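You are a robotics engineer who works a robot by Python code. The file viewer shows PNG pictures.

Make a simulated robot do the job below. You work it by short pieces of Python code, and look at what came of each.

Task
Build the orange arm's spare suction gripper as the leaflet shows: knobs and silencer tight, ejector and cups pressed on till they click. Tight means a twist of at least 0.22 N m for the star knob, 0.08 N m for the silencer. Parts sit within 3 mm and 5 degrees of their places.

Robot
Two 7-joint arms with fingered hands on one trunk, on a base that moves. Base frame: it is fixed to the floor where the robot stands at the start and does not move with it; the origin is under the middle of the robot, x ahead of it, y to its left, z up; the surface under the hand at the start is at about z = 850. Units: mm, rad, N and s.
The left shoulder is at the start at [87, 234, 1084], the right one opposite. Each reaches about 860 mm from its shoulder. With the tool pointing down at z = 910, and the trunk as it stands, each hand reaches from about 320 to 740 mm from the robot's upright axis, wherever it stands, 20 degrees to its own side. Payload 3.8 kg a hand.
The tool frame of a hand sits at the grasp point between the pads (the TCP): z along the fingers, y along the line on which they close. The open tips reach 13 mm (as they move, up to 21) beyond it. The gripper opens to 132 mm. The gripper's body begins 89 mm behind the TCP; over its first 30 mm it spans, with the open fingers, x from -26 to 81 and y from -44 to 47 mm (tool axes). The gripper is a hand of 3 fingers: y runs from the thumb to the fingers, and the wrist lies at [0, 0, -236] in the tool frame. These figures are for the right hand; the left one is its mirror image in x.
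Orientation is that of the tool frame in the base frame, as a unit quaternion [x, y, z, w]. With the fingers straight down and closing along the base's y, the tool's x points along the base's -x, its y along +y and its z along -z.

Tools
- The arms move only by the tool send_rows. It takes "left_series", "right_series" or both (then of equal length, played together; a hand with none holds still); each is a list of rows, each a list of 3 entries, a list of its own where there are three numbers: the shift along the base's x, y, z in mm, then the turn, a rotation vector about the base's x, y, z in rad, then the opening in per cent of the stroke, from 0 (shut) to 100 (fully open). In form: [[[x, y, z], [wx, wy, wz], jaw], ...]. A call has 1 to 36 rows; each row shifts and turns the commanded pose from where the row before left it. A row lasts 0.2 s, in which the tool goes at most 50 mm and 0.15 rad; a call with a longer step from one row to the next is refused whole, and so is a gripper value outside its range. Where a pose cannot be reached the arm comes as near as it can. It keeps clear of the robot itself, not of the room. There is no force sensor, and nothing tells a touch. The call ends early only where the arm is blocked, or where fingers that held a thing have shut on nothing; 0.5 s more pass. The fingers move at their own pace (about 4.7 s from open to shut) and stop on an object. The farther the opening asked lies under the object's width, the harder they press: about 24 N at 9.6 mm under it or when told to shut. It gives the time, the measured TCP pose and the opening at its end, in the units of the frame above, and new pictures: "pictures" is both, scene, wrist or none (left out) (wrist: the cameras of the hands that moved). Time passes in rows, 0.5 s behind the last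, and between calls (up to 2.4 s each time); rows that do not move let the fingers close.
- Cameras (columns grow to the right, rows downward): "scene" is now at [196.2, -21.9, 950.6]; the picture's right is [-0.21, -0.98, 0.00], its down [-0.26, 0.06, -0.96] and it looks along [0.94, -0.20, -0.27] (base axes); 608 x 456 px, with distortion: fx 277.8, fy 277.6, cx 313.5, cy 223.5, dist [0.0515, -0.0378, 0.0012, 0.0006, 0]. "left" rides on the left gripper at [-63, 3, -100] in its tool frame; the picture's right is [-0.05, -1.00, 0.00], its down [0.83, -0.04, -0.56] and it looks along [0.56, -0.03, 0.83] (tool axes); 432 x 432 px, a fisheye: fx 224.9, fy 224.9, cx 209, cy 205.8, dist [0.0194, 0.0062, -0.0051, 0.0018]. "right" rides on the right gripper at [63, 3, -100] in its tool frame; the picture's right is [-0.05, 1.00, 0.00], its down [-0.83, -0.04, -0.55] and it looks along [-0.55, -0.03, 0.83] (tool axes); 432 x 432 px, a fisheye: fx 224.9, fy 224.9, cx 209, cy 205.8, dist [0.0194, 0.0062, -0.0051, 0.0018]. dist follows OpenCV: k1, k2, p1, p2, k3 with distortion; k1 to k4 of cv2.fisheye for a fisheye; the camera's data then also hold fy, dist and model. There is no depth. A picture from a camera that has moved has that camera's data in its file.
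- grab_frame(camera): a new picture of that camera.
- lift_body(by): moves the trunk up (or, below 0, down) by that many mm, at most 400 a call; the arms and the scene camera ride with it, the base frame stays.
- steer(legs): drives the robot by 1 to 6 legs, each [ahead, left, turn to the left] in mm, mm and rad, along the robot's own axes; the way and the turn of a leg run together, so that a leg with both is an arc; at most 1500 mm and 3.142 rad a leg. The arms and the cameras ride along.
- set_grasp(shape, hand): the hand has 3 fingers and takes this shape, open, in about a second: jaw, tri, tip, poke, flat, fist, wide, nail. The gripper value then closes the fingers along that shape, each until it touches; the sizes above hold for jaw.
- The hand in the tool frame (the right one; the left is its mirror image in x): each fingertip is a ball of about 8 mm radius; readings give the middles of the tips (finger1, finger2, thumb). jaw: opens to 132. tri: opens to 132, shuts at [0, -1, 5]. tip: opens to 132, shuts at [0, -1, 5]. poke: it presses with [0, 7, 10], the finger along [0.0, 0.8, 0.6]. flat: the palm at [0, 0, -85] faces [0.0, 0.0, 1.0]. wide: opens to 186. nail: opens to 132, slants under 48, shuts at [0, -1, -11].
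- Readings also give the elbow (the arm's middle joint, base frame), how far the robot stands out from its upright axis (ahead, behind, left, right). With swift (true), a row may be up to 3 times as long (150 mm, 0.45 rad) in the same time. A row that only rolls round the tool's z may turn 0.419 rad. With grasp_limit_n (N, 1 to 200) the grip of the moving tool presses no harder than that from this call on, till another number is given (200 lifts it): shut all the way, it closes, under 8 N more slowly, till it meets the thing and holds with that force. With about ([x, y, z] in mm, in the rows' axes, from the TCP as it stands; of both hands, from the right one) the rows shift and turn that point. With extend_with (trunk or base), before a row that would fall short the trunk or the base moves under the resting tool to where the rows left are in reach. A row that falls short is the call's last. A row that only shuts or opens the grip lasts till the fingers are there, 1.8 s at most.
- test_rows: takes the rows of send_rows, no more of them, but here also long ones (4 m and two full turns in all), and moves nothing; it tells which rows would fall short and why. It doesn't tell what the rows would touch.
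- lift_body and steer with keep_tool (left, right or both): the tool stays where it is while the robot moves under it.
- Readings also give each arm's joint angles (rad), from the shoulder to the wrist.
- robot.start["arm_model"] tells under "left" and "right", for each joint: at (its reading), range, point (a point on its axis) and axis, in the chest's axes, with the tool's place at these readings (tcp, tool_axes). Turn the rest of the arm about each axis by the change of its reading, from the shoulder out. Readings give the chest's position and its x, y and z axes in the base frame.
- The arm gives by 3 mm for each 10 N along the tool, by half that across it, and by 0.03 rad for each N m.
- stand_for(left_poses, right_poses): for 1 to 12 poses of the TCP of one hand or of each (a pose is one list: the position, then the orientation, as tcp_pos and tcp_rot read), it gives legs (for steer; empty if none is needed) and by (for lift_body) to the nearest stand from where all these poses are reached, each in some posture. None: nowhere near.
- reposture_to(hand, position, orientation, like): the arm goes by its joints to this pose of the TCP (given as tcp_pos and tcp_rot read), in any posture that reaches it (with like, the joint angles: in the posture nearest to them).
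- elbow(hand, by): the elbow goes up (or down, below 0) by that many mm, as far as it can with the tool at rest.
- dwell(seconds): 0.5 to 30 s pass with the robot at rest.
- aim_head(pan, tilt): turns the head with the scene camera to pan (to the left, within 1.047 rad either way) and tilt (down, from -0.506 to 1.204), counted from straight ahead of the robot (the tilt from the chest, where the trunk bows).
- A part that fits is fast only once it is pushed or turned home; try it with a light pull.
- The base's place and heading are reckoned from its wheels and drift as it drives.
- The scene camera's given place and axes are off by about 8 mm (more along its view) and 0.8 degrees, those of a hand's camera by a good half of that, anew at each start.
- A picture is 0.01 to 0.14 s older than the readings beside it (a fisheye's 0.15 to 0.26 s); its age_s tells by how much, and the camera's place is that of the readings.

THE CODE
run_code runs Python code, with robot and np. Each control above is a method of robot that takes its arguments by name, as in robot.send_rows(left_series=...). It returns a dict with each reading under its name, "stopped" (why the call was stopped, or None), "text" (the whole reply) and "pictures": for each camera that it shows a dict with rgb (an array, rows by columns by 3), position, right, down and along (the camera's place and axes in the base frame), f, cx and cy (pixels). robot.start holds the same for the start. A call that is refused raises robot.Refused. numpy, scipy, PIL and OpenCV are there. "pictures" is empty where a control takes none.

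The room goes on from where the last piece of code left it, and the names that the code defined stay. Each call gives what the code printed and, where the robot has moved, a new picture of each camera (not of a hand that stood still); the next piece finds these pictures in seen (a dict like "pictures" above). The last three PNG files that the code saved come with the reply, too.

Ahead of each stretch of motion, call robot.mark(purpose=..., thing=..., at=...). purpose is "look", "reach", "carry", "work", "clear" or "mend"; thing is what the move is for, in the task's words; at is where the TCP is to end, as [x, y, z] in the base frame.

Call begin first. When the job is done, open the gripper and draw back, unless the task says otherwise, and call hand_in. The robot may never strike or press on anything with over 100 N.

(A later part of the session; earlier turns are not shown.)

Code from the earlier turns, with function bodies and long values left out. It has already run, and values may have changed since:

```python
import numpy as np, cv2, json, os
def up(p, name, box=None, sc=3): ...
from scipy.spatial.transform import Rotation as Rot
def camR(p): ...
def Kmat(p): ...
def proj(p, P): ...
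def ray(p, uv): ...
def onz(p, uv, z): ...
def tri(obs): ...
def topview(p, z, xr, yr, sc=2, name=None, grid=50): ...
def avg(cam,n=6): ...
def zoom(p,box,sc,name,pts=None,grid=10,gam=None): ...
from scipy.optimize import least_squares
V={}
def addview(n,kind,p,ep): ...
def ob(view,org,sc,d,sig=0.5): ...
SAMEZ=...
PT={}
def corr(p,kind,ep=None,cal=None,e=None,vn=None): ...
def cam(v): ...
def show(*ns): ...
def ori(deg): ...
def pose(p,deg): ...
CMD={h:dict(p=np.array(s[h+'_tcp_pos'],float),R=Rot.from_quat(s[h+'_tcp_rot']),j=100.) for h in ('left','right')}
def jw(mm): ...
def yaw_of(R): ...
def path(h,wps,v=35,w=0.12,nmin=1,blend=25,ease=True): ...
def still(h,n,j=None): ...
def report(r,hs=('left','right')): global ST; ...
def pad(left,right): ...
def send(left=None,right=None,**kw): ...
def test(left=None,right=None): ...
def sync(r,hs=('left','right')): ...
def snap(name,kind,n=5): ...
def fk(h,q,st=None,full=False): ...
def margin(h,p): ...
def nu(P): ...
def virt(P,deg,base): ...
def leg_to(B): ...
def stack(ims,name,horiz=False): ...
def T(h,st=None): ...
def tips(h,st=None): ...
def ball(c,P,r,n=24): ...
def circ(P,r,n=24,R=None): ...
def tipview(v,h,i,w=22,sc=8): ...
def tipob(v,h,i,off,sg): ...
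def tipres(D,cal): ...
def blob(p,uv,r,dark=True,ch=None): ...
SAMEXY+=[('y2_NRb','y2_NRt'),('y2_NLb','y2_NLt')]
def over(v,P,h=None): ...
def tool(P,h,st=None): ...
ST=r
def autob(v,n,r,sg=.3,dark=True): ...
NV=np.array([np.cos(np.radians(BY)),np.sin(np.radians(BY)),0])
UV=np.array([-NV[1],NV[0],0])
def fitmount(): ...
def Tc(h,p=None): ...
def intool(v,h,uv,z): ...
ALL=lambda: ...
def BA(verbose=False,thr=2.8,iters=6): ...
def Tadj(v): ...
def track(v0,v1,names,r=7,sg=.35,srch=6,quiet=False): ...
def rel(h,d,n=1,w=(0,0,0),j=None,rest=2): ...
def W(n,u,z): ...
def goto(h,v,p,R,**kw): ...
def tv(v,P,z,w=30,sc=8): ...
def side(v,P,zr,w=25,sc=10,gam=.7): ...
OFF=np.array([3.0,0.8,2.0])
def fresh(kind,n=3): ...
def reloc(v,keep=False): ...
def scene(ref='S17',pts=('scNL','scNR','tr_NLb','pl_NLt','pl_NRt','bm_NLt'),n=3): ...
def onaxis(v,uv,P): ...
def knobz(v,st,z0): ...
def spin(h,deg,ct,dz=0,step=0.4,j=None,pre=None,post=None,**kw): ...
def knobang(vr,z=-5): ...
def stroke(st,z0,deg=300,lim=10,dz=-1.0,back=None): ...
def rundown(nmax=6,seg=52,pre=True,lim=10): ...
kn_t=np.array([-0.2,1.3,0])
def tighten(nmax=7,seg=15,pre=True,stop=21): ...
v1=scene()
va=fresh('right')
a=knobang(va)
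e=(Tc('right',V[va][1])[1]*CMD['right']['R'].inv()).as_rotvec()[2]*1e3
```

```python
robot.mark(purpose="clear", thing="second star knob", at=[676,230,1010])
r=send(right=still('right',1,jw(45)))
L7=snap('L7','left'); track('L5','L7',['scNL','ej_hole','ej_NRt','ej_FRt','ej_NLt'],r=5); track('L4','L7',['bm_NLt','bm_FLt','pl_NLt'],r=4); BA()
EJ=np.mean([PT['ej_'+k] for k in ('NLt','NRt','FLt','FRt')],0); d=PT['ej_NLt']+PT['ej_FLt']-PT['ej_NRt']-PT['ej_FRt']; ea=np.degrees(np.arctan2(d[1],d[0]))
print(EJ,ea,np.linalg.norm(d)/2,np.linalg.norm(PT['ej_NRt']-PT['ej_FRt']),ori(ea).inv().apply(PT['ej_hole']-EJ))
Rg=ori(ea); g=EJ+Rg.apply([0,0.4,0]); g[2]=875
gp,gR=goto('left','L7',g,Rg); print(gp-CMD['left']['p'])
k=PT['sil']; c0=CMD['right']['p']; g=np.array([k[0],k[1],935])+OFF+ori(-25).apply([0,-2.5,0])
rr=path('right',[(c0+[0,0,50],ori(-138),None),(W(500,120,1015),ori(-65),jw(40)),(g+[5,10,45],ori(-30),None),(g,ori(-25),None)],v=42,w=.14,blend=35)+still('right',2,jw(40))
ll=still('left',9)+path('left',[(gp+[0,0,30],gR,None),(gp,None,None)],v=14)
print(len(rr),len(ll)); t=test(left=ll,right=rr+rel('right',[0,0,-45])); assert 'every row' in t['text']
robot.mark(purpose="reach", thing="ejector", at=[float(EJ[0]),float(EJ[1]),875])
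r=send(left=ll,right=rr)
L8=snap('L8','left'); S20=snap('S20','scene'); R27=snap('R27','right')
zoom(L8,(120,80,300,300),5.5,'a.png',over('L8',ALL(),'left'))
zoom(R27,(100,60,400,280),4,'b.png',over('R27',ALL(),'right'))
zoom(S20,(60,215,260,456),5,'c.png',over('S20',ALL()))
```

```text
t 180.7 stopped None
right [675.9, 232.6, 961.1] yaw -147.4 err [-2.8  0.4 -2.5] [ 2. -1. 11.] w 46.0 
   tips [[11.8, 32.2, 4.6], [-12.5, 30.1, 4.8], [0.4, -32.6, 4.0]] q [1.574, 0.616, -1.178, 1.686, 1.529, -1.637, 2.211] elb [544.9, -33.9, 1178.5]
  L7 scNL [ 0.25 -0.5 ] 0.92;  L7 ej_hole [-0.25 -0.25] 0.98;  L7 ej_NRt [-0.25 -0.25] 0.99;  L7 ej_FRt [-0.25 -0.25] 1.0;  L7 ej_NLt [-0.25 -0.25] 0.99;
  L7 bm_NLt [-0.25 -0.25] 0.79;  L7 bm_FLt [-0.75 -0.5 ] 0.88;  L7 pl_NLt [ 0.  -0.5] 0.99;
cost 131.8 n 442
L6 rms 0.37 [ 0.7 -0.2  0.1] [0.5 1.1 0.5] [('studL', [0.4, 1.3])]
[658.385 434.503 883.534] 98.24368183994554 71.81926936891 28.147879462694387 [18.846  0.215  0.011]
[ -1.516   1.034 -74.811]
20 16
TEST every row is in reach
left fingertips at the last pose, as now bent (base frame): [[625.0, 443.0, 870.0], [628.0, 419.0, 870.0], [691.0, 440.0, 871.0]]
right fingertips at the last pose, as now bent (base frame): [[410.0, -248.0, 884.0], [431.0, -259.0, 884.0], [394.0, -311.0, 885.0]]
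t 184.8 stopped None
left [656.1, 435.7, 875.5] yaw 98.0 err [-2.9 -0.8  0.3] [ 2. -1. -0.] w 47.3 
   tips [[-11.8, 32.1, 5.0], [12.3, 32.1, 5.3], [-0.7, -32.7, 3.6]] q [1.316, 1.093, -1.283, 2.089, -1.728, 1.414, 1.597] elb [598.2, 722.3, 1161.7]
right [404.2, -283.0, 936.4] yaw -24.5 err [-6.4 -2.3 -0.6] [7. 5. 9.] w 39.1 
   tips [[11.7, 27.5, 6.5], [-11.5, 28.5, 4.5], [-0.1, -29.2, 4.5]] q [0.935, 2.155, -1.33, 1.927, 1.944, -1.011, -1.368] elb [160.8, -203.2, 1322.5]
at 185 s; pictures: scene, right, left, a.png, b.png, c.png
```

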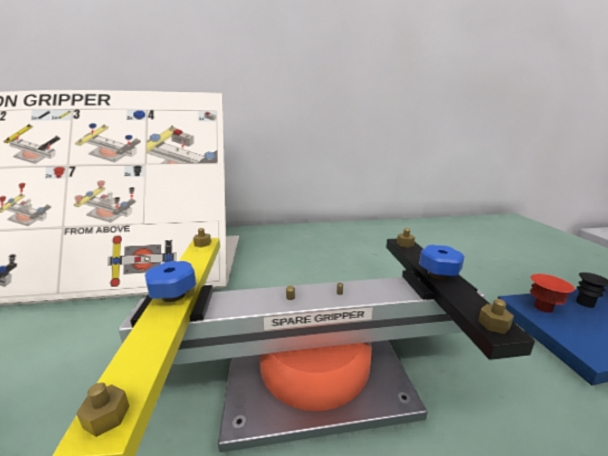

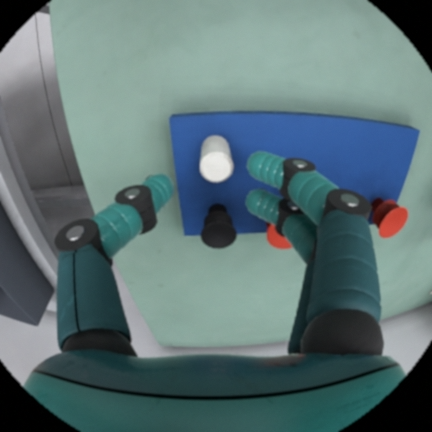

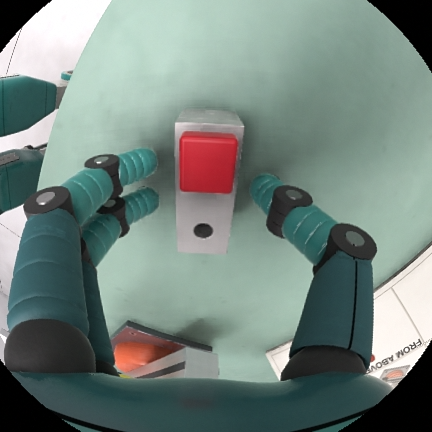

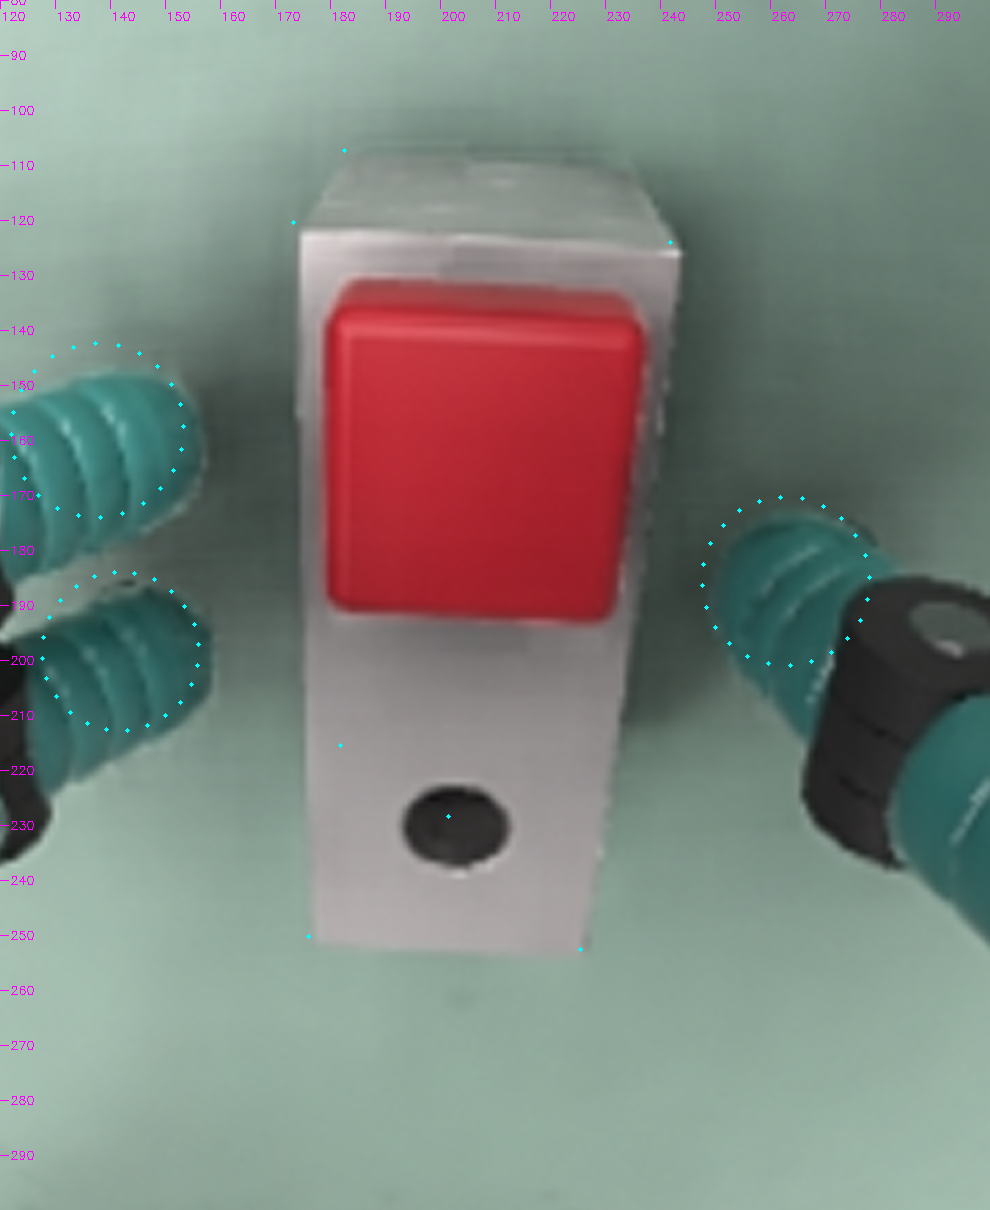

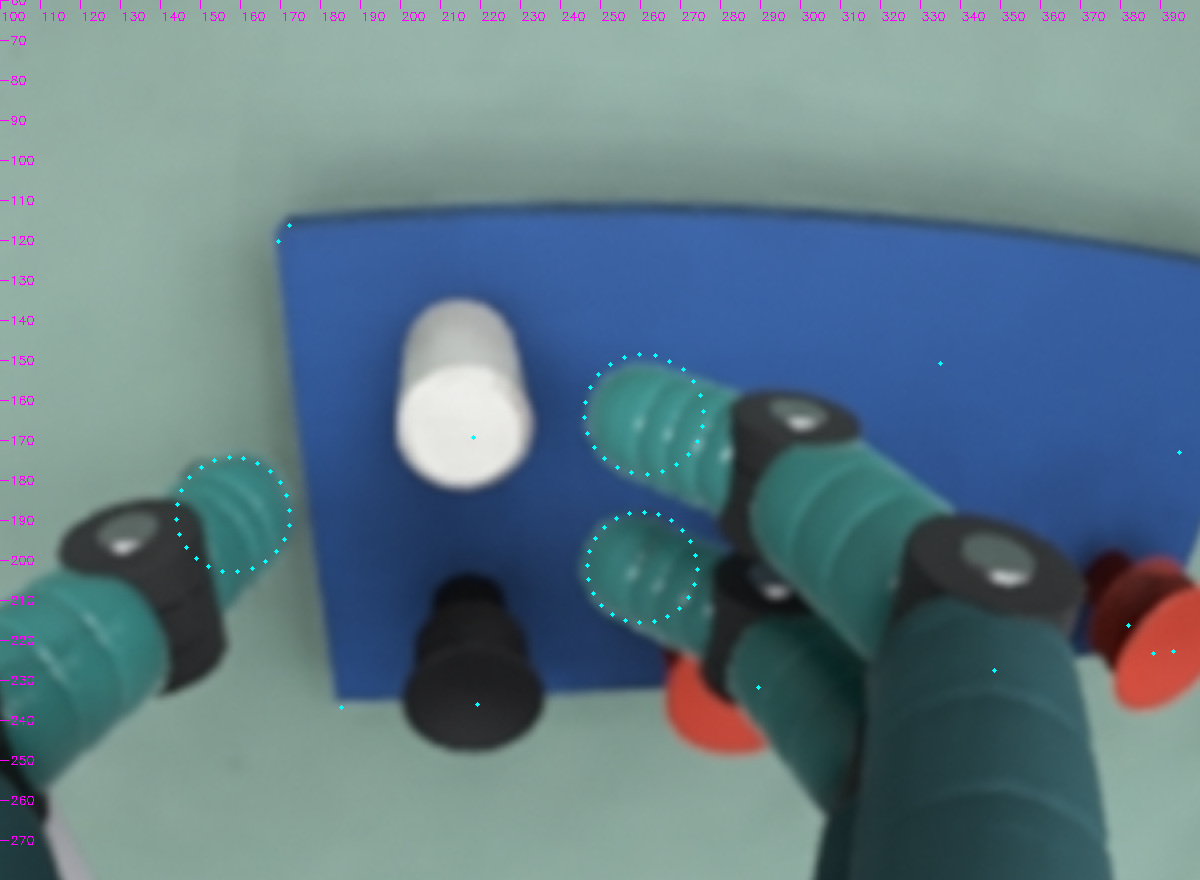

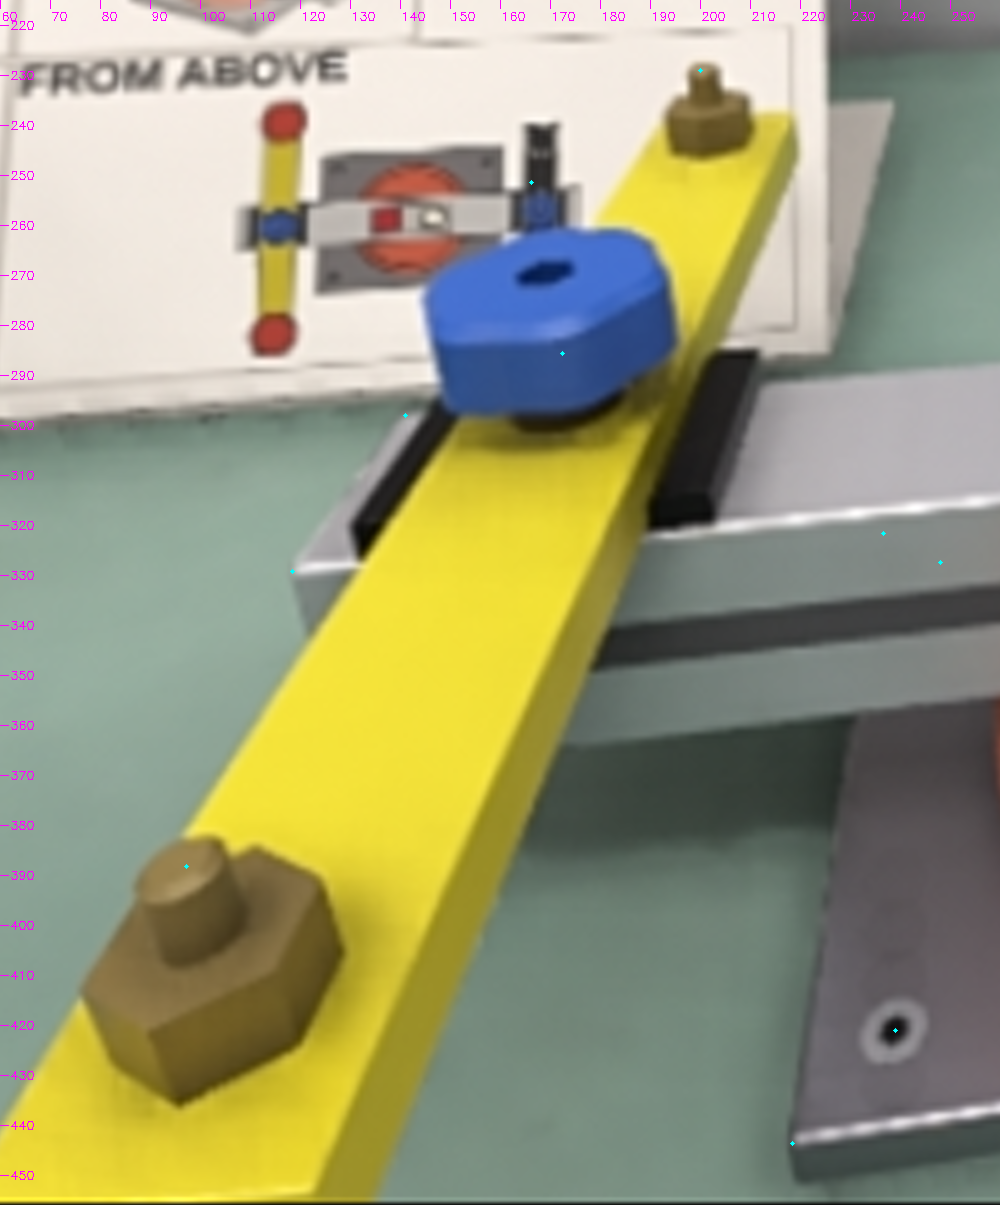

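```python
ob('L8',(120,80),5.5,dict(ej_hole=(456,827,.25),ej_NLt=(300,230,.4),ej_FLt=(684,252,.4),ej_NRt=(312,945,.4),ej_FRt=(585,956,.4),ej_NLb=(350,157,.7)))
ob('R27',(100,60),4,dict(sil=(464,427,.4),blk2=(473,697),tr_FRt=(336,699),tr_NRt=(276,232)))
track('S17','S20',['scNL','scNR','pinL','pinR','tr_NLb'],quiet=True)
ob('S20',(60,215),5,dict(Yn2=(180,868),Yf2=(704,70),kL=(546,272,.3)))
ob('S18',(380,220),8,dict(Bn2=(950,661),Bf2=(213,74),kR=(498,258,.3)))
PT.update(Yn2=PT['Yn'].copy(),Yf2=PT['Yf'].copy(),Bn2=PT['Bn'].copy(),Bf2=PT['Bf'].copy(),kL=PT['studL']+[0,0,14.3],kR=PT['studR']+[0,0,14.3])
SAMEZ[-1]+=['Yn2','Yf2','Bn2','Bf2']; print(SAMEZ[-1]); SAMEXY+=[('kL','studL'),('kR','studR')]
BA(); show('kL','kR','Yn2','Yf2','Bn2','Bf2','sil')
r=send(left=still('left',3,0),grasp_limit_n=200)
L9=snap('L9','left'); u0=blob(L9,(203,230),15); print(u0); assert 23<r['left_width']<31
EJ=np.mean([PT['ej_'+k] for k in ('NLt','NRt','FLt','FRt')],0)
p,R=Tadj('L8'); ze=p[2]-EJ[2]; h_t=intool('L9','left',u0,ze); ej_t=h_t-[18.9,0,0]; print(ej_t)
PC=(PT['pinL']+PT['pinR'])/2; Rg=ori(65.5); OFL=CMD['left']['p']-p; print(OFL)
g=PC-Rg.apply(ej_t); g[2]=939+7+33.2+ze; g=g+OFL*[.6,.6,0]; c0=CMD['left']['p']
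rows=[[[0,0,z],[0,0,0],0] for z in (4,10)]
CMD['left']['p']=c0+[0,0,14]
rows+=path('left',[(c0+[0,-10,140],ori(92),0),(g+[0,0,42]+15*UV,Rg,0),(g,Rg,0)],v=38,blend=45)+still('left',2)
CMD['left']['p']=c0
t=test(left=rows+rel('left',[0,0,-25])); assert 'every row' in t['text']
robot.mark(purpose="carry", thing="ejector", at=[float(g[0]),float(g[1]),954])
r=send(left=rows)
L10=snap('L10','left'); S21=snap('S21','scene'); print(blob(L10,u0,15))
zoom(L10,(100,0,320,330),4.2,'a.png',over('L10',ALL()))
zoom(S21,(250,200,385,320),10,'b.png',over('S21',ALL()))
```

```text
['Yn', 'Yf', 'Bn', 'Bf', 'Yn2', 'Yf2', 'Bn2', 'Bf2']
cost 136.2 n 463
L6 rms 0.37 [ 0.8 -0.1  0.1] [0.3 1.2 0.5] [('studL', [0.4, 1.4])]
R14 rms 0.53 [-0.3 -0.6  0.3] [ 1.6 -0.2 -0.3] [('sil', [-2.1, 0.5])]
kL [675.2 229.8 964.5] [0.3 0.3 0.5]
kR [580.4  20.7 964.4] [0.3 0.3 0.5]
Yn2 [584.2 271.9 960. ] [0.6 0.4 0.5]
Yf2 [764.9 187.4 960. ] [2.  0.7 0.5]
Bn2 [518.9  50.2 960. ] [0.4 0.9 0.5]
Bf2 [642.6  -8.6 960. ] [1.2 1.6 0.5]
sil [ 408.3 -279.7  904.4] [0.4 0.5 0.6]
t 186.8 stopped None
left [656.3, 435.8, 875.1] yaw 98.0 err [-2.7 -0.7 -0.1] [ 2. -1.  1.] w 23.7 
   tips [[-11.9, 20.1, 4.9], [11.9, 20.4, 5.7], [0.5, -18.6, 3.8]] q [1.314, 1.093, -1.283, 2.089, -1.728, 1.414, 1.597] elb [598.2, 722.3, 1161.7]
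[200.027 230.94 ]
[ 0.649  0.597 -8.855]
[1.437 1.995 0.474]
TEST every row is in reach
left fingertips at the last pose, as now bent (base frame): [[615.0, 145.0, 941.0], [605.0, 123.0, 941.0], [646.0, 118.0, 942.0]]
t 190.5 stopped None
left [627.7, 127.9, 973.4] yaw 65.3 err [-1.4  0.8  3.1] [-1. -3. -3.] w 23.9 
   tips [[-11.9, 20.1, 4.9], [11.9, 20.4, 5.7], [0.5, -18.6, 3.8]] q [1.77, 0.23, -1.265, 1.356, -1.552, 1.58, 1.225] elb [620.9, 429.9, 1202.4]
[199.846 230.925]
at 191 s; pictures: scene, left, a.png, b.png
```

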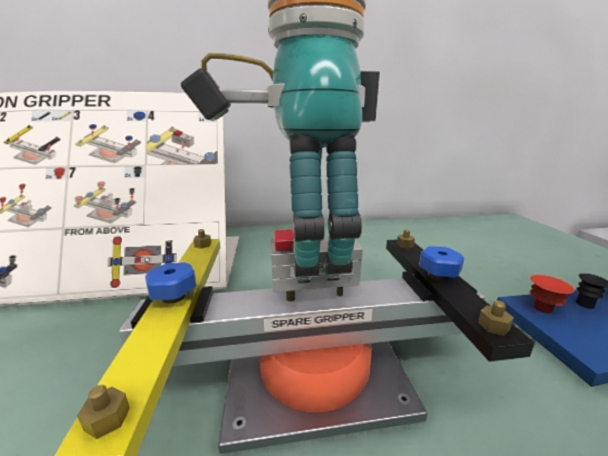

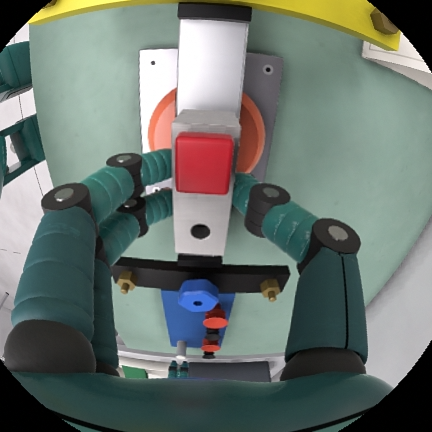

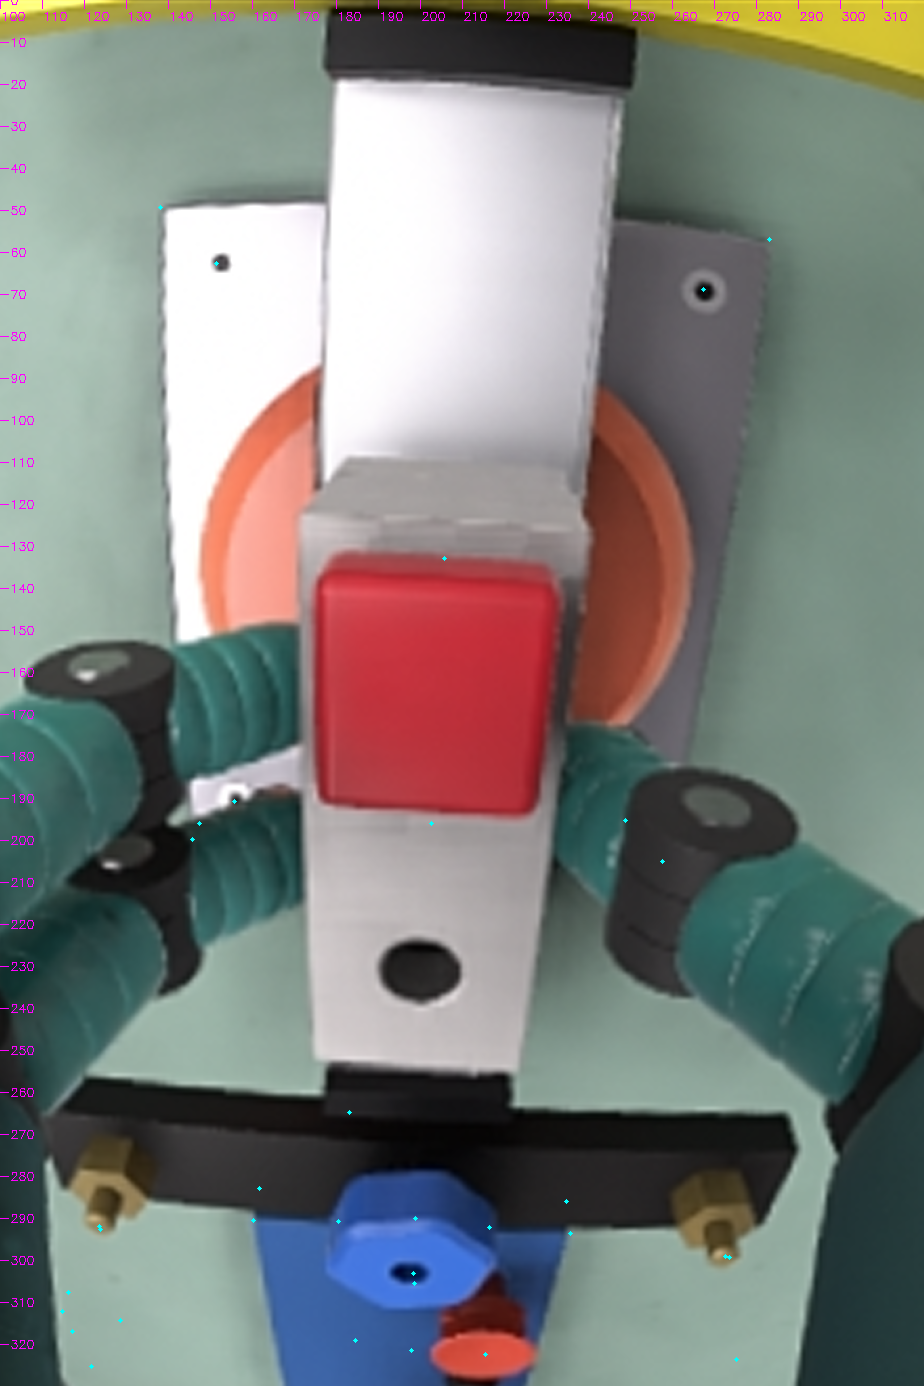

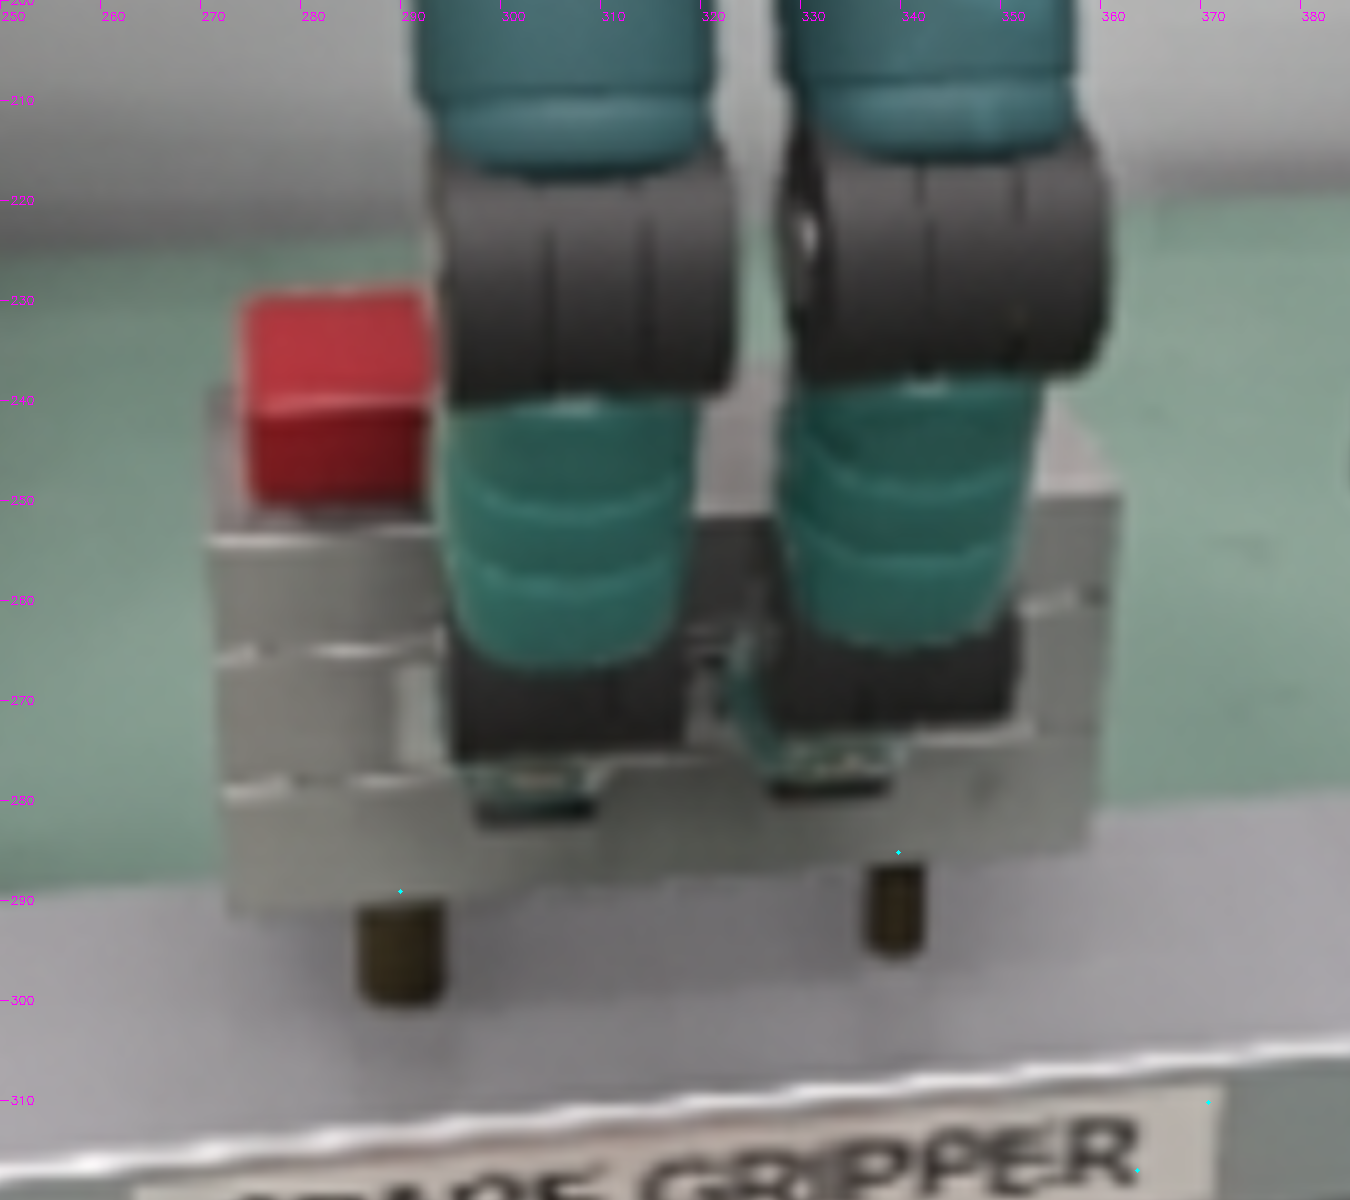

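```python
autob('L10','scNL',5,.2); autob('L10','scFL',4.3,.2)
ob('L10',(100,0),4.2,dict(kR=(409,1273,.3),Bn2=(99,1223,.4),Bf2=(722,1257,.4),red1=(483,1354),pl_NLt=(162,205),pl_FLt=(772,241)))
track('S17','S21',['scNL','scNR','tr_NLb','bm_NLt'],quiet=True); track('S20','S21',['kL','Yn2','Yf2'],quiet=True); track('S18','S21',['kR','Bn2','Bf2'],quiet=True)
BA(); show('pinL','pinR')
EM=dict(hole=[18.85,0,0],NLt=[-36,14,0],FLt=[-36,-14,0],NRt=[36,14,0],FRt=[36,-14,0],NLb=[-36,14,33.1],FLb=[-36,-14,33.1],NRb=[36,14,33.1])
def fitpose(obs,M,p0,R0):
    def f(x):
        R=Rot.from_rotvec(x[3:])*R0
        return np.concatenate([proj(cam(v),x[:3]+R.apply(M[k]))-uv for v,k,uv in obs])
    so=least_squares(f,np.r_[p0,0,0,0],loss='soft_l1',x_scale=[1,1,1,.02,.02,.02]); print('res',so.fun.round(1)); return so.x[:3],Rot.from_rotvec(so.x[3:])*R0
def ol(v,org,sc,d): return [(v,k,np.array(org)+np.array(xy)/sc) for k,xy in d.items()]
eL=dict(hole=(420,971),NLt=(300,513),FLt=(592,528),NRt=(314,1061),FRt=(522,1072),NLb=(343,455),FLb=(552,466))
o=ol('L10',(100,0),4.2,eL)+ol('S21',(250,200),10,dict(NLt=(205,538),NRt=(1124,490),NLb=(226,916),NRb=(1090,850),FLt=(205,392)))
PC=(PT['pinL']+PT['pinR'])/2; print(PC,(PT['studL']+PT['studR'])/2); d=PT['studL']-PT['studR']; BYaw=np.degrees(np.arctan2(d[1],d[0])); print(BYaw)
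ep_,eR=fitpose(o,EM,PC+[0,0,40],ori(BYaw)); bot=ep_+eR.apply([0,0,33.1]); print('bottom-pins',bot-PC,'rot',(eR*ori(BYaw).inv()).as_rotvec())
p,R=Tadj('L10'); print(p,'hand only',p+R.apply(ej_t+[0,0,33.1])-PC)
```

```text
L10 scNL [152.6  62.5] [ 1.3 -0.1]
L10 scFL [267.6  69.3] [0.4 0.4]
cost 141.6 n 481
L6 rms 0.38 [ 0.8 -0.1  0.1] [0.2 1.3 1.3] [('studL', [0.4, 1.4])]
R14 rms 0.54 [-0.3 -0.6  0.3] [ 1.7 -0.3 -0.2] [('sil', [-2.2, 0.5])]
pinL [636.5 145.5 939.3] [0.2 0.2 0.4]
pinR [618.4 105.5 939.2] [0.2 0.2 0.4]
[627.457 125.521 939.23 ] [627.765 125.327 950.162]
65.56872482546768
res [ 0.4 -0.8 -0.2  0.3 -0.1  0.6 -0.  -0.7 -0.5 -0.9 -0.9  0.7  1.4  1.  -0.4  0.  -0.4 -0.8 -0.7 -0.   0.5 -0.6 -0.7  0.1]
bottom-pins [0.13  1.176 8.422] rot [ 0.    -0.001  0.001]
[628.205 127.104 972.208] hand only [-0.042  1.23   8.733]
at 191 s; pictures: none, as the robot has not moved
```

```python
def shift(v0,v1,u0,du,r=7,srch=7):
    """where the patch at u0 of view v0 is found in view v1 (near u0+du)"""
    def pat(v,u,rr):
        t=np.arange(-rr,rr+.01,.125); X,Y=np.meshgrid(t,t); return cv2.remap(V[v][1]['rgb'].astype(np.float32),(X+u[0]).astype(np.float32),(Y+u[1]).astype(np.float32),cv2.INTER_CUBIC)
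    u0=np.array(u0,float); u1=u0+du; M=cv2.matchTemplate(pat(v1,u1,r+srch),pat(v0,u0,r),cv2.TM_CCOEFF_NORMED); _,mx,_,l=cv2.minMaxLoc(M)
    return u1+np.array(l)*.125-srch,mx
def moved(v0,v1,P,dz,r=7):
    """(drop, sideways) of the thing at P in v0, as seen in v1"""
    u0=proj(cam(v0),P); u1,mx=shift(v0,v1,u0,proj(cam(v1),P+[0,0,dz])-u0,r); z,l=onaxis(v1,u1,P); return round(z-P[2],2),l,round(mx,2)
CAP=ep_+eR.apply([-32,11,-4]); GAP0=bot[2]-928.9
def ejstate(dz):
    v=scene(); m=moved('S21',v,CAP,dz); vl=fresh('left'); print('gap',round(GAP0+m[0],2),m,'hole px',blob(V[vl][1],(200,231),15),'tcp',Tc('left',V[vl][1])[0]); return v,vl
r=send(left=[[[0,-1.25,-4],[0,0,0],0]]+rel('left',[0,0,-8],4,rest=1))
v,vl=ejstate(-12)
zoom(V[v][1],(250,220,385,330),8,'a.png')
```

```text
t 191.8 stopped None
left [628.1, 126.8, 962.4] yaw 65.5 err [-1.   1.   4.1] [-4. -5.  0.] w 23.7 
   tips [[-11.9, 20.1, 4.9], [11.6, 19.4, 4.6], [-0.4, -19.1, 2.9]] q [1.756, 0.22, -1.278, 1.347, -1.566, 1.564, 1.222] elb [624.1, 424.7, 1199.7]
gap 10.78 (np.float64(-7.97), 1.21, 0.97) hole px [199.937 231.534] tcp [627.089 125.776 963.401]
at 192 s; pictures: scene, left, a.png
```

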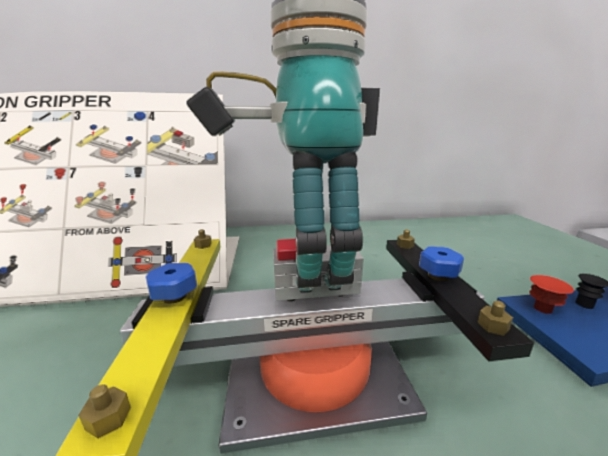

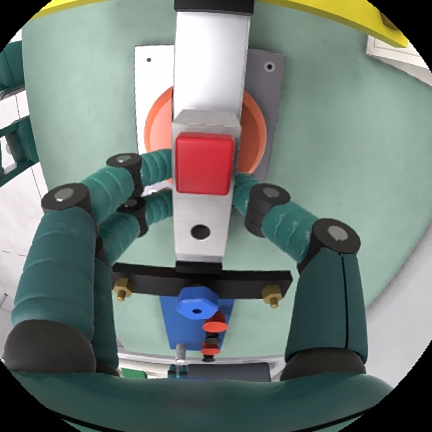

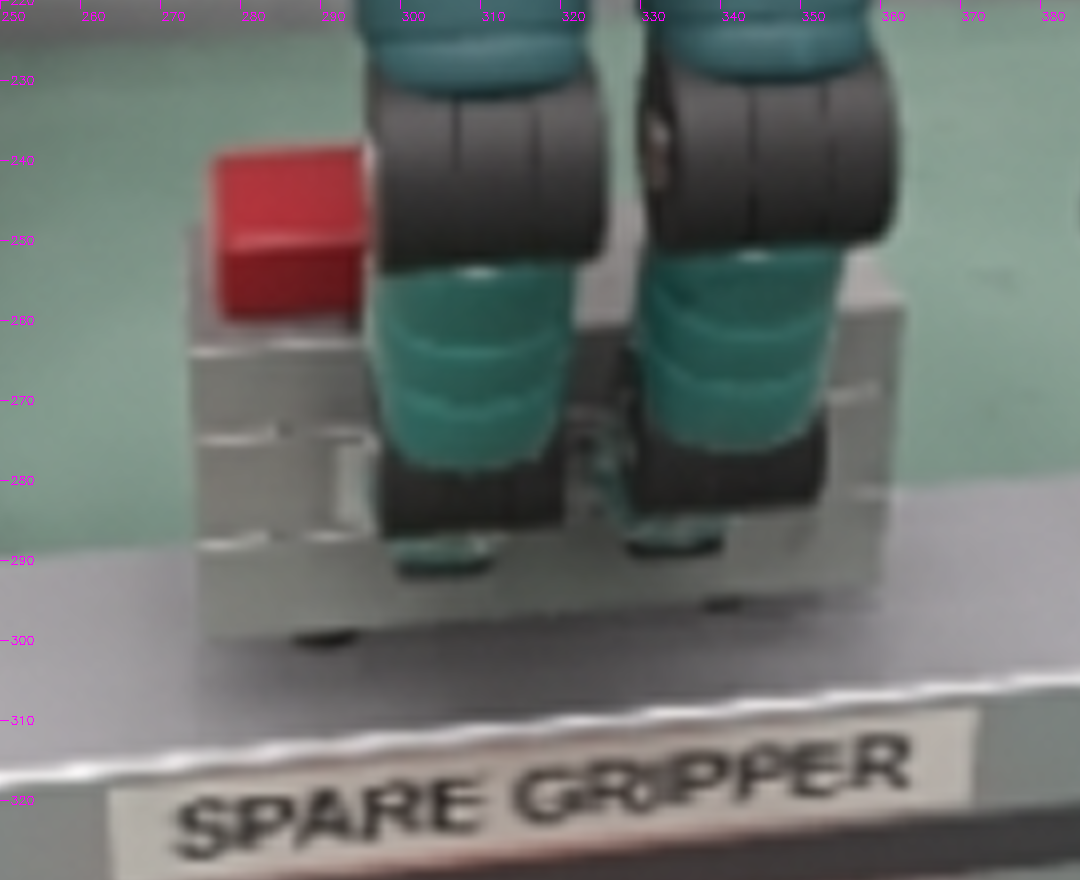

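```python
def ejfit(v,vl,dz):
    track('L10',vl,['scNL','scFL','kR','Bn2','Bf2','pl_NLt','pl_FLt'],quiet=True); reloc(vl)
    o=[]
    for w,k,uv in ol('L10',(100,0),4.2,eL):
        u,mx=shift('L10',vl,uv,np.zeros(2),5,4)
        if mx>.8: o.append((vl,k,u))
    for w,k,uv in ol('S21',(250,200),10,dict(NLt=(205,538),NRt=(1124,490))):
        P=ep_+eR.apply(EM[k]); u,mx=shift('S21',v,uv,proj(cam(v),P+[0,0,dz])-proj(cam('S21'),P),4,4)
        if mx>.75: o.append((v,k,u))
    p,R=fitpose(o,EM,ep_+[0,0,dz],eR); b=p+R.apply([0,0,33.1])-PC; print([k for _,k,_ in o],'bottom-pins n,u,z',nu(b),'rot',(R*ori(BYaw).inv()).as_rotvec()); return p,R
p1,R1_=ejfit(v,vl,-8)
# leaflet plane
A=tri([(cam('S3'),(395+38/6,185+745/6)),(cam('S4'),(540/5,100+695/5)),(cam('S2'),(276,271)),(cam('S0'),(11.5,188.5))])[0]
Bq=tri([(cam('S4'),(215+610/6,240+180/6)),(cam('S9'),(110+640/5.5,270+95/5.5)),(cam('L3'),(336,76))])[0]
Cq=tri([(cam('S2'),(423,191)),(cam('S0'),(198,70)),(cam('S4'),(341,97)),(cam('S9'),(222.5,93))])[0]
print(A,Bq,Cq)
ex=(Bq-A)/np.linalg.norm(Bq-A); ey=Cq-Bq; ey-=ex*(ey@ex); ey/=np.linalg.norm(ey)
def leaf(v,x0,x1,y0,y1,sc=6):
    X,Y=np.meshgrid(np.arange(x0,x1,1/sc),np.arange(y1,y0,-1/sc)); uv=np.nan_to_num(proj(cam(v),A+X[...,None]*ex+Y[...,None]*ey),nan=-9).astype(np.float32)
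    return cv2.remap(V[v][1]['rgb'],uv[...,0],uv[...,1],cv2.INTER_CUBIC)
stack([np.hstack([leaf(w,250,370,10,110) for w in ww]) for ww in (('L3','S3'),('S9','L2'))],'a.png')
stack([leaf('S9',315,420,195,285,10)],'b.png')
```

```text
res [ 0.3 -0.  -0.3 -0.1 -0.4 -0.8 -0.7  0.3  1.7  0.5 -0.2 -0.1 -0.2 -0.3]
['hole', 'FLt', 'FRt', 'NLb', 'FLb', 'NLt', 'NRt'] bottom-pins n,u,z [ 0.3 -0.6  0.3] rot [-0.002 -0.008 -0.001]
[980.39  541.908 853.685] [806.639 157.026 853.164] [ 940.724   95.807 1114.976]
at 192 s; pictures: a.png, b.png
```

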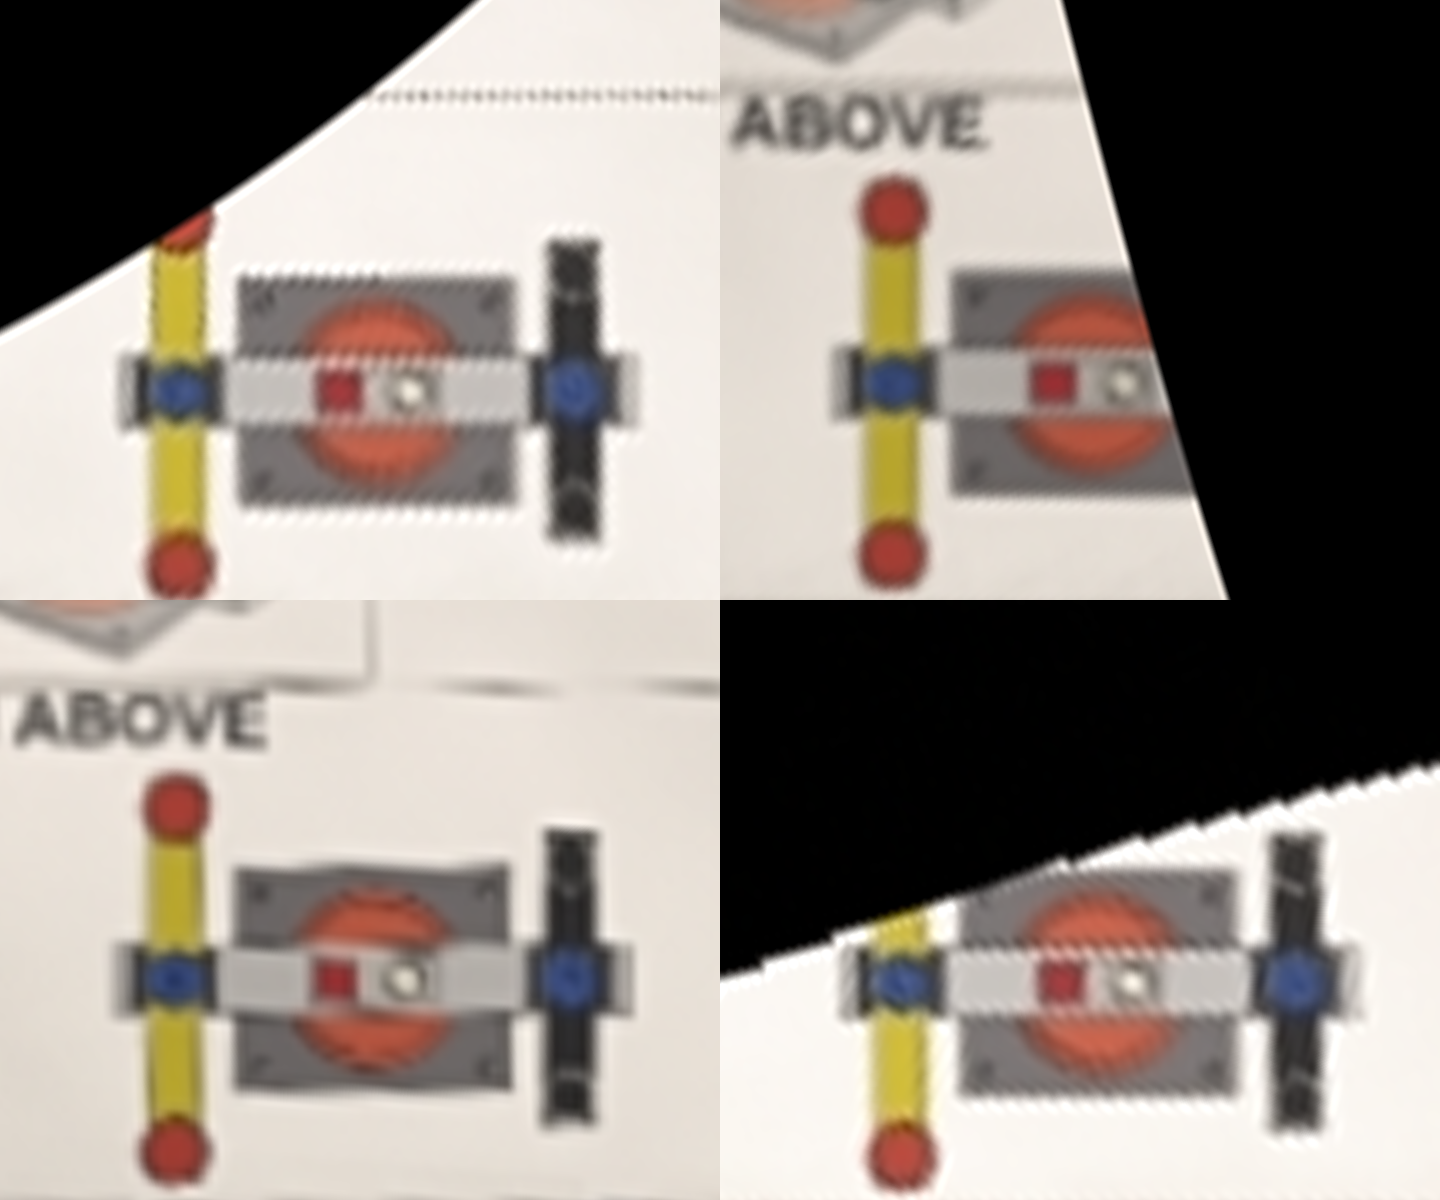

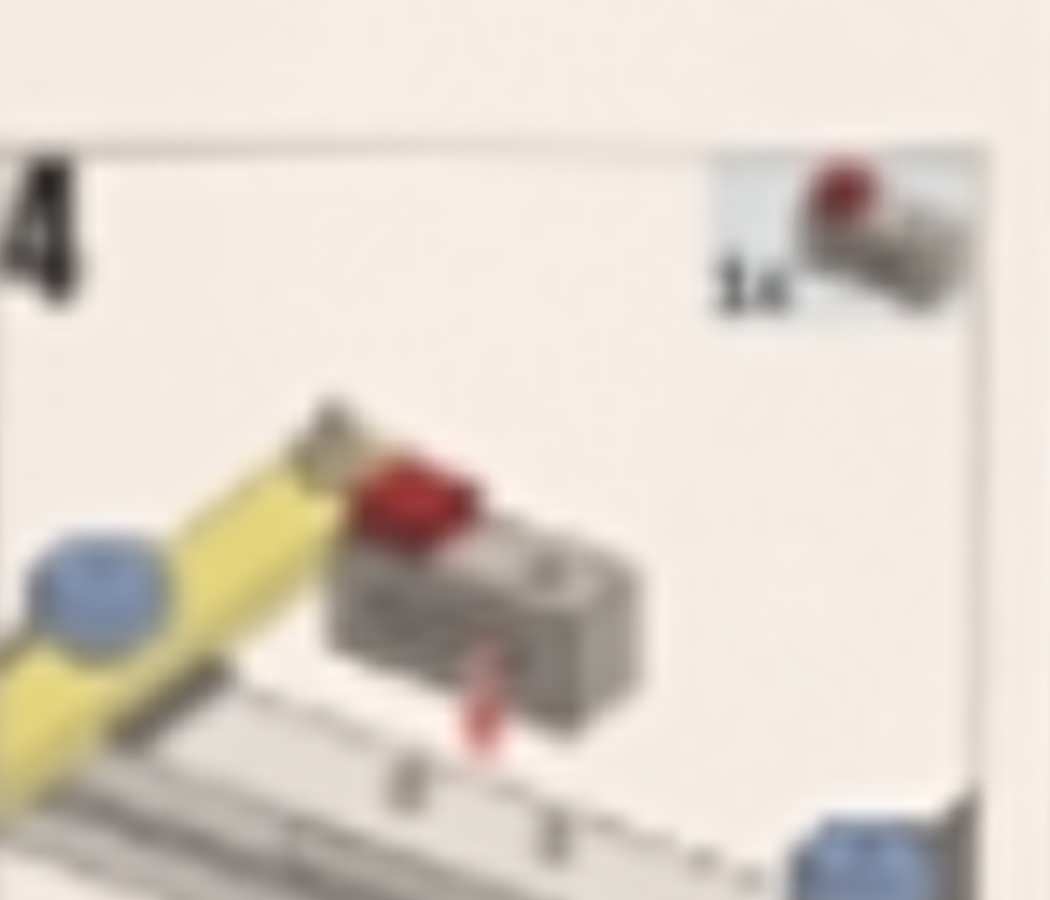

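```python
robot.mark(purpose="work", thing="ejector", at=[627,126,954])
Z=np.array([0,0,1.])
def row(d,w=(0,0,0),j=0): return [[float(a) for a in d],[float(a) for a in w],float(j)]
r=send(left=[row(2.3*Z),row(0.7*UV-0.15*NV,(0.002,0.004,0)),row(0*Z),row(-1.2*Z),row(-1.2*Z),row(0*Z)])
v,vl=ejstate(-10); p1,R1_=ejfit(v,vl,-10)
zoom(V[v][1],(250,220,385,330),8,'a.png')
```

```text
t 193.1 stopped None
left [627.7, 125.1, 958.4] yaw 65.3 err [-1.5 -1.4  0.2] [-2. -4. -3.] w 23.7 
   tips [[-11.9, 20.1, 4.9], [12.2, 20.1, 5.0], [0.0, -18.8, 3.9]] q [1.752, 0.215, -1.283, 1.339, -1.566, 1.564, 1.218] elb [621.7, 424.0, 1197.5]
gap 6.92 (np.float64(-11.83), 1.37, 0.96) hole px [200.086 231.03 ] tcp [628.444 125.162 958.264]
res [-0.2 -1.3 -0.   0.3 -0.5  0.4  0.7 -0.1  0.1 -0.6]
['hole', 'FLt', 'NLb', 'FLb', 'NRt'] bottom-pins n,u,z [-0.3 -0.7 -4.8] rot [ 0.011  0.016 -0.016]
at 193 s; pictures: scene, left, a.png
```

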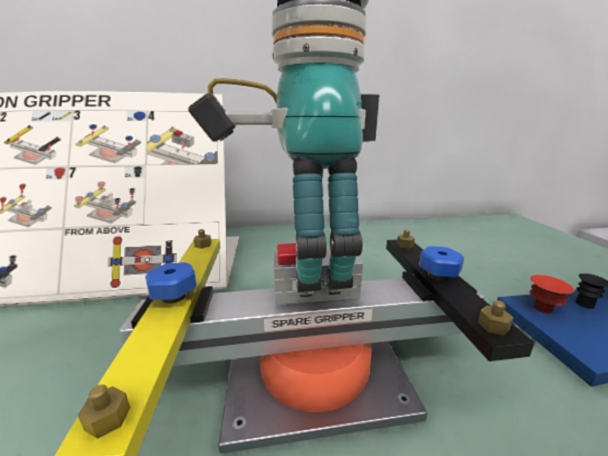

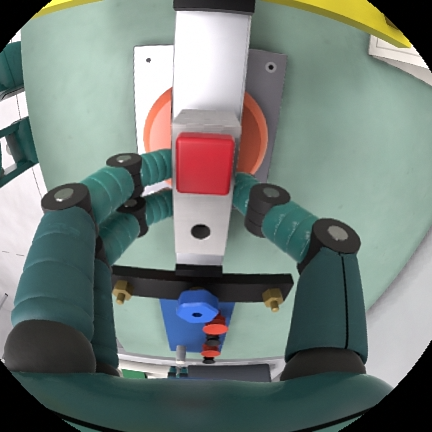

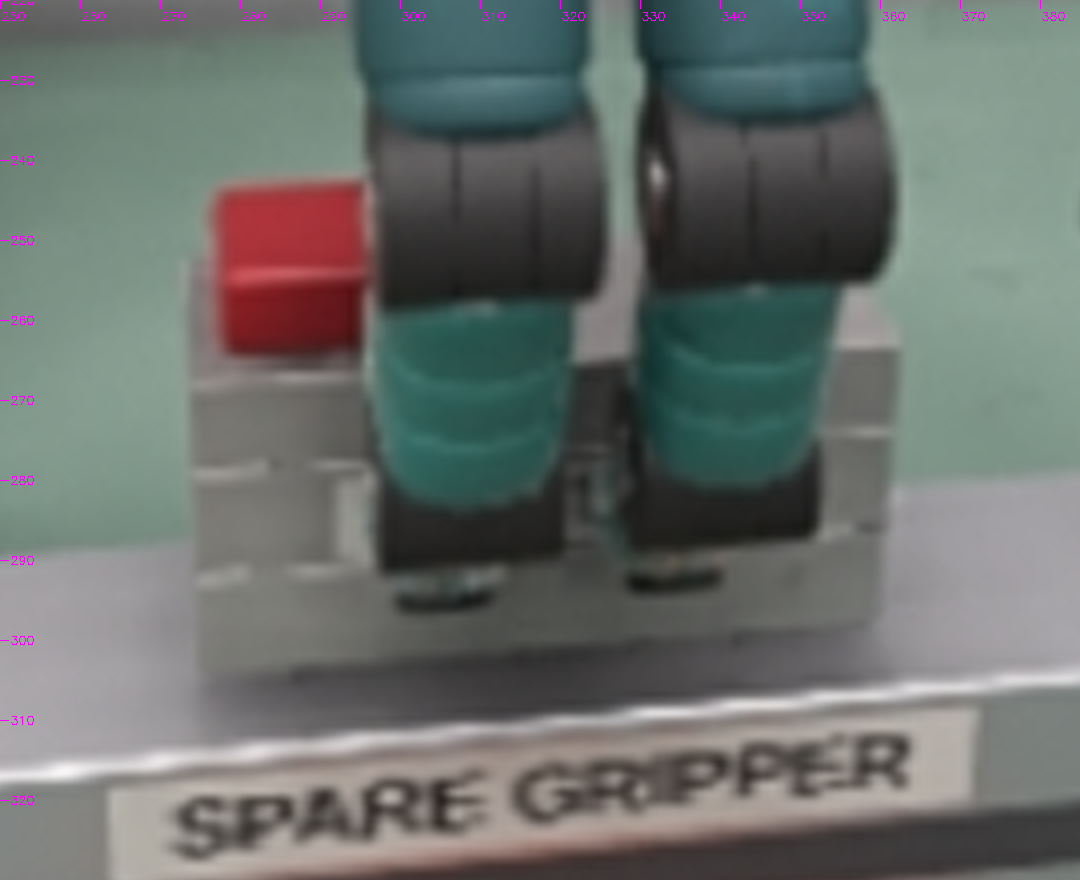

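```python
r=send(left=rel('left',[0,0,-11],5,rest=1))
v,vl=ejstate(-18)
ims=[zoom(V[v][1],(250,230,385,330),6,None)]
r=send(left=rel('left',[0,0,-4],3,rest=1))
v,vl=ejstate(-18)
stack(ims+[zoom(V[v][1],(250,230,385,330),6,None)],'a.png')
```

```text
t 194.4 stopped None
left [627.4, 126.5, 954.0] yaw 65.3 err [-1.8 -0.   6.8] [-3. -2. -3.] w 24.2 
   tips [[-11.9, 20.1, 4.9], [11.7, 19.8, 5.1], [-0.4, -19.4, 3.7]] q [1.742, 0.213, -1.288, 1.339, -1.573, 1.553, 1.215] elb [620.1, 423.3, 1192.1]
gap 2.7 (np.float64(-16.05), 0.56, 0.94) hole px [200.581 231.826] tcp [628.006 125.983 952.67 ]
t 195.4 stopped None
left [628.0, 125.9, 953.5] yaw 65.3 err [-1.2 -0.6 10.3] [-5. -3. -3.] w 24.8 
   tips [[-11.7, 19.3, 3.7], [12.4, 19.0, 3.9], [-0.4, -19.4, 3.7]] q [1.742, 0.213, -1.288, 1.339, -1.574, 1.552, 1.215] elb [620.5, 424.1, 1194.6]
gap 2.84 (np.float64(-15.91), 0.27, 0.95) hole px [200.42 232.66] tcp [627.548 124.647 953.457]
at 195 s; pictures: scene, left, a.png
```

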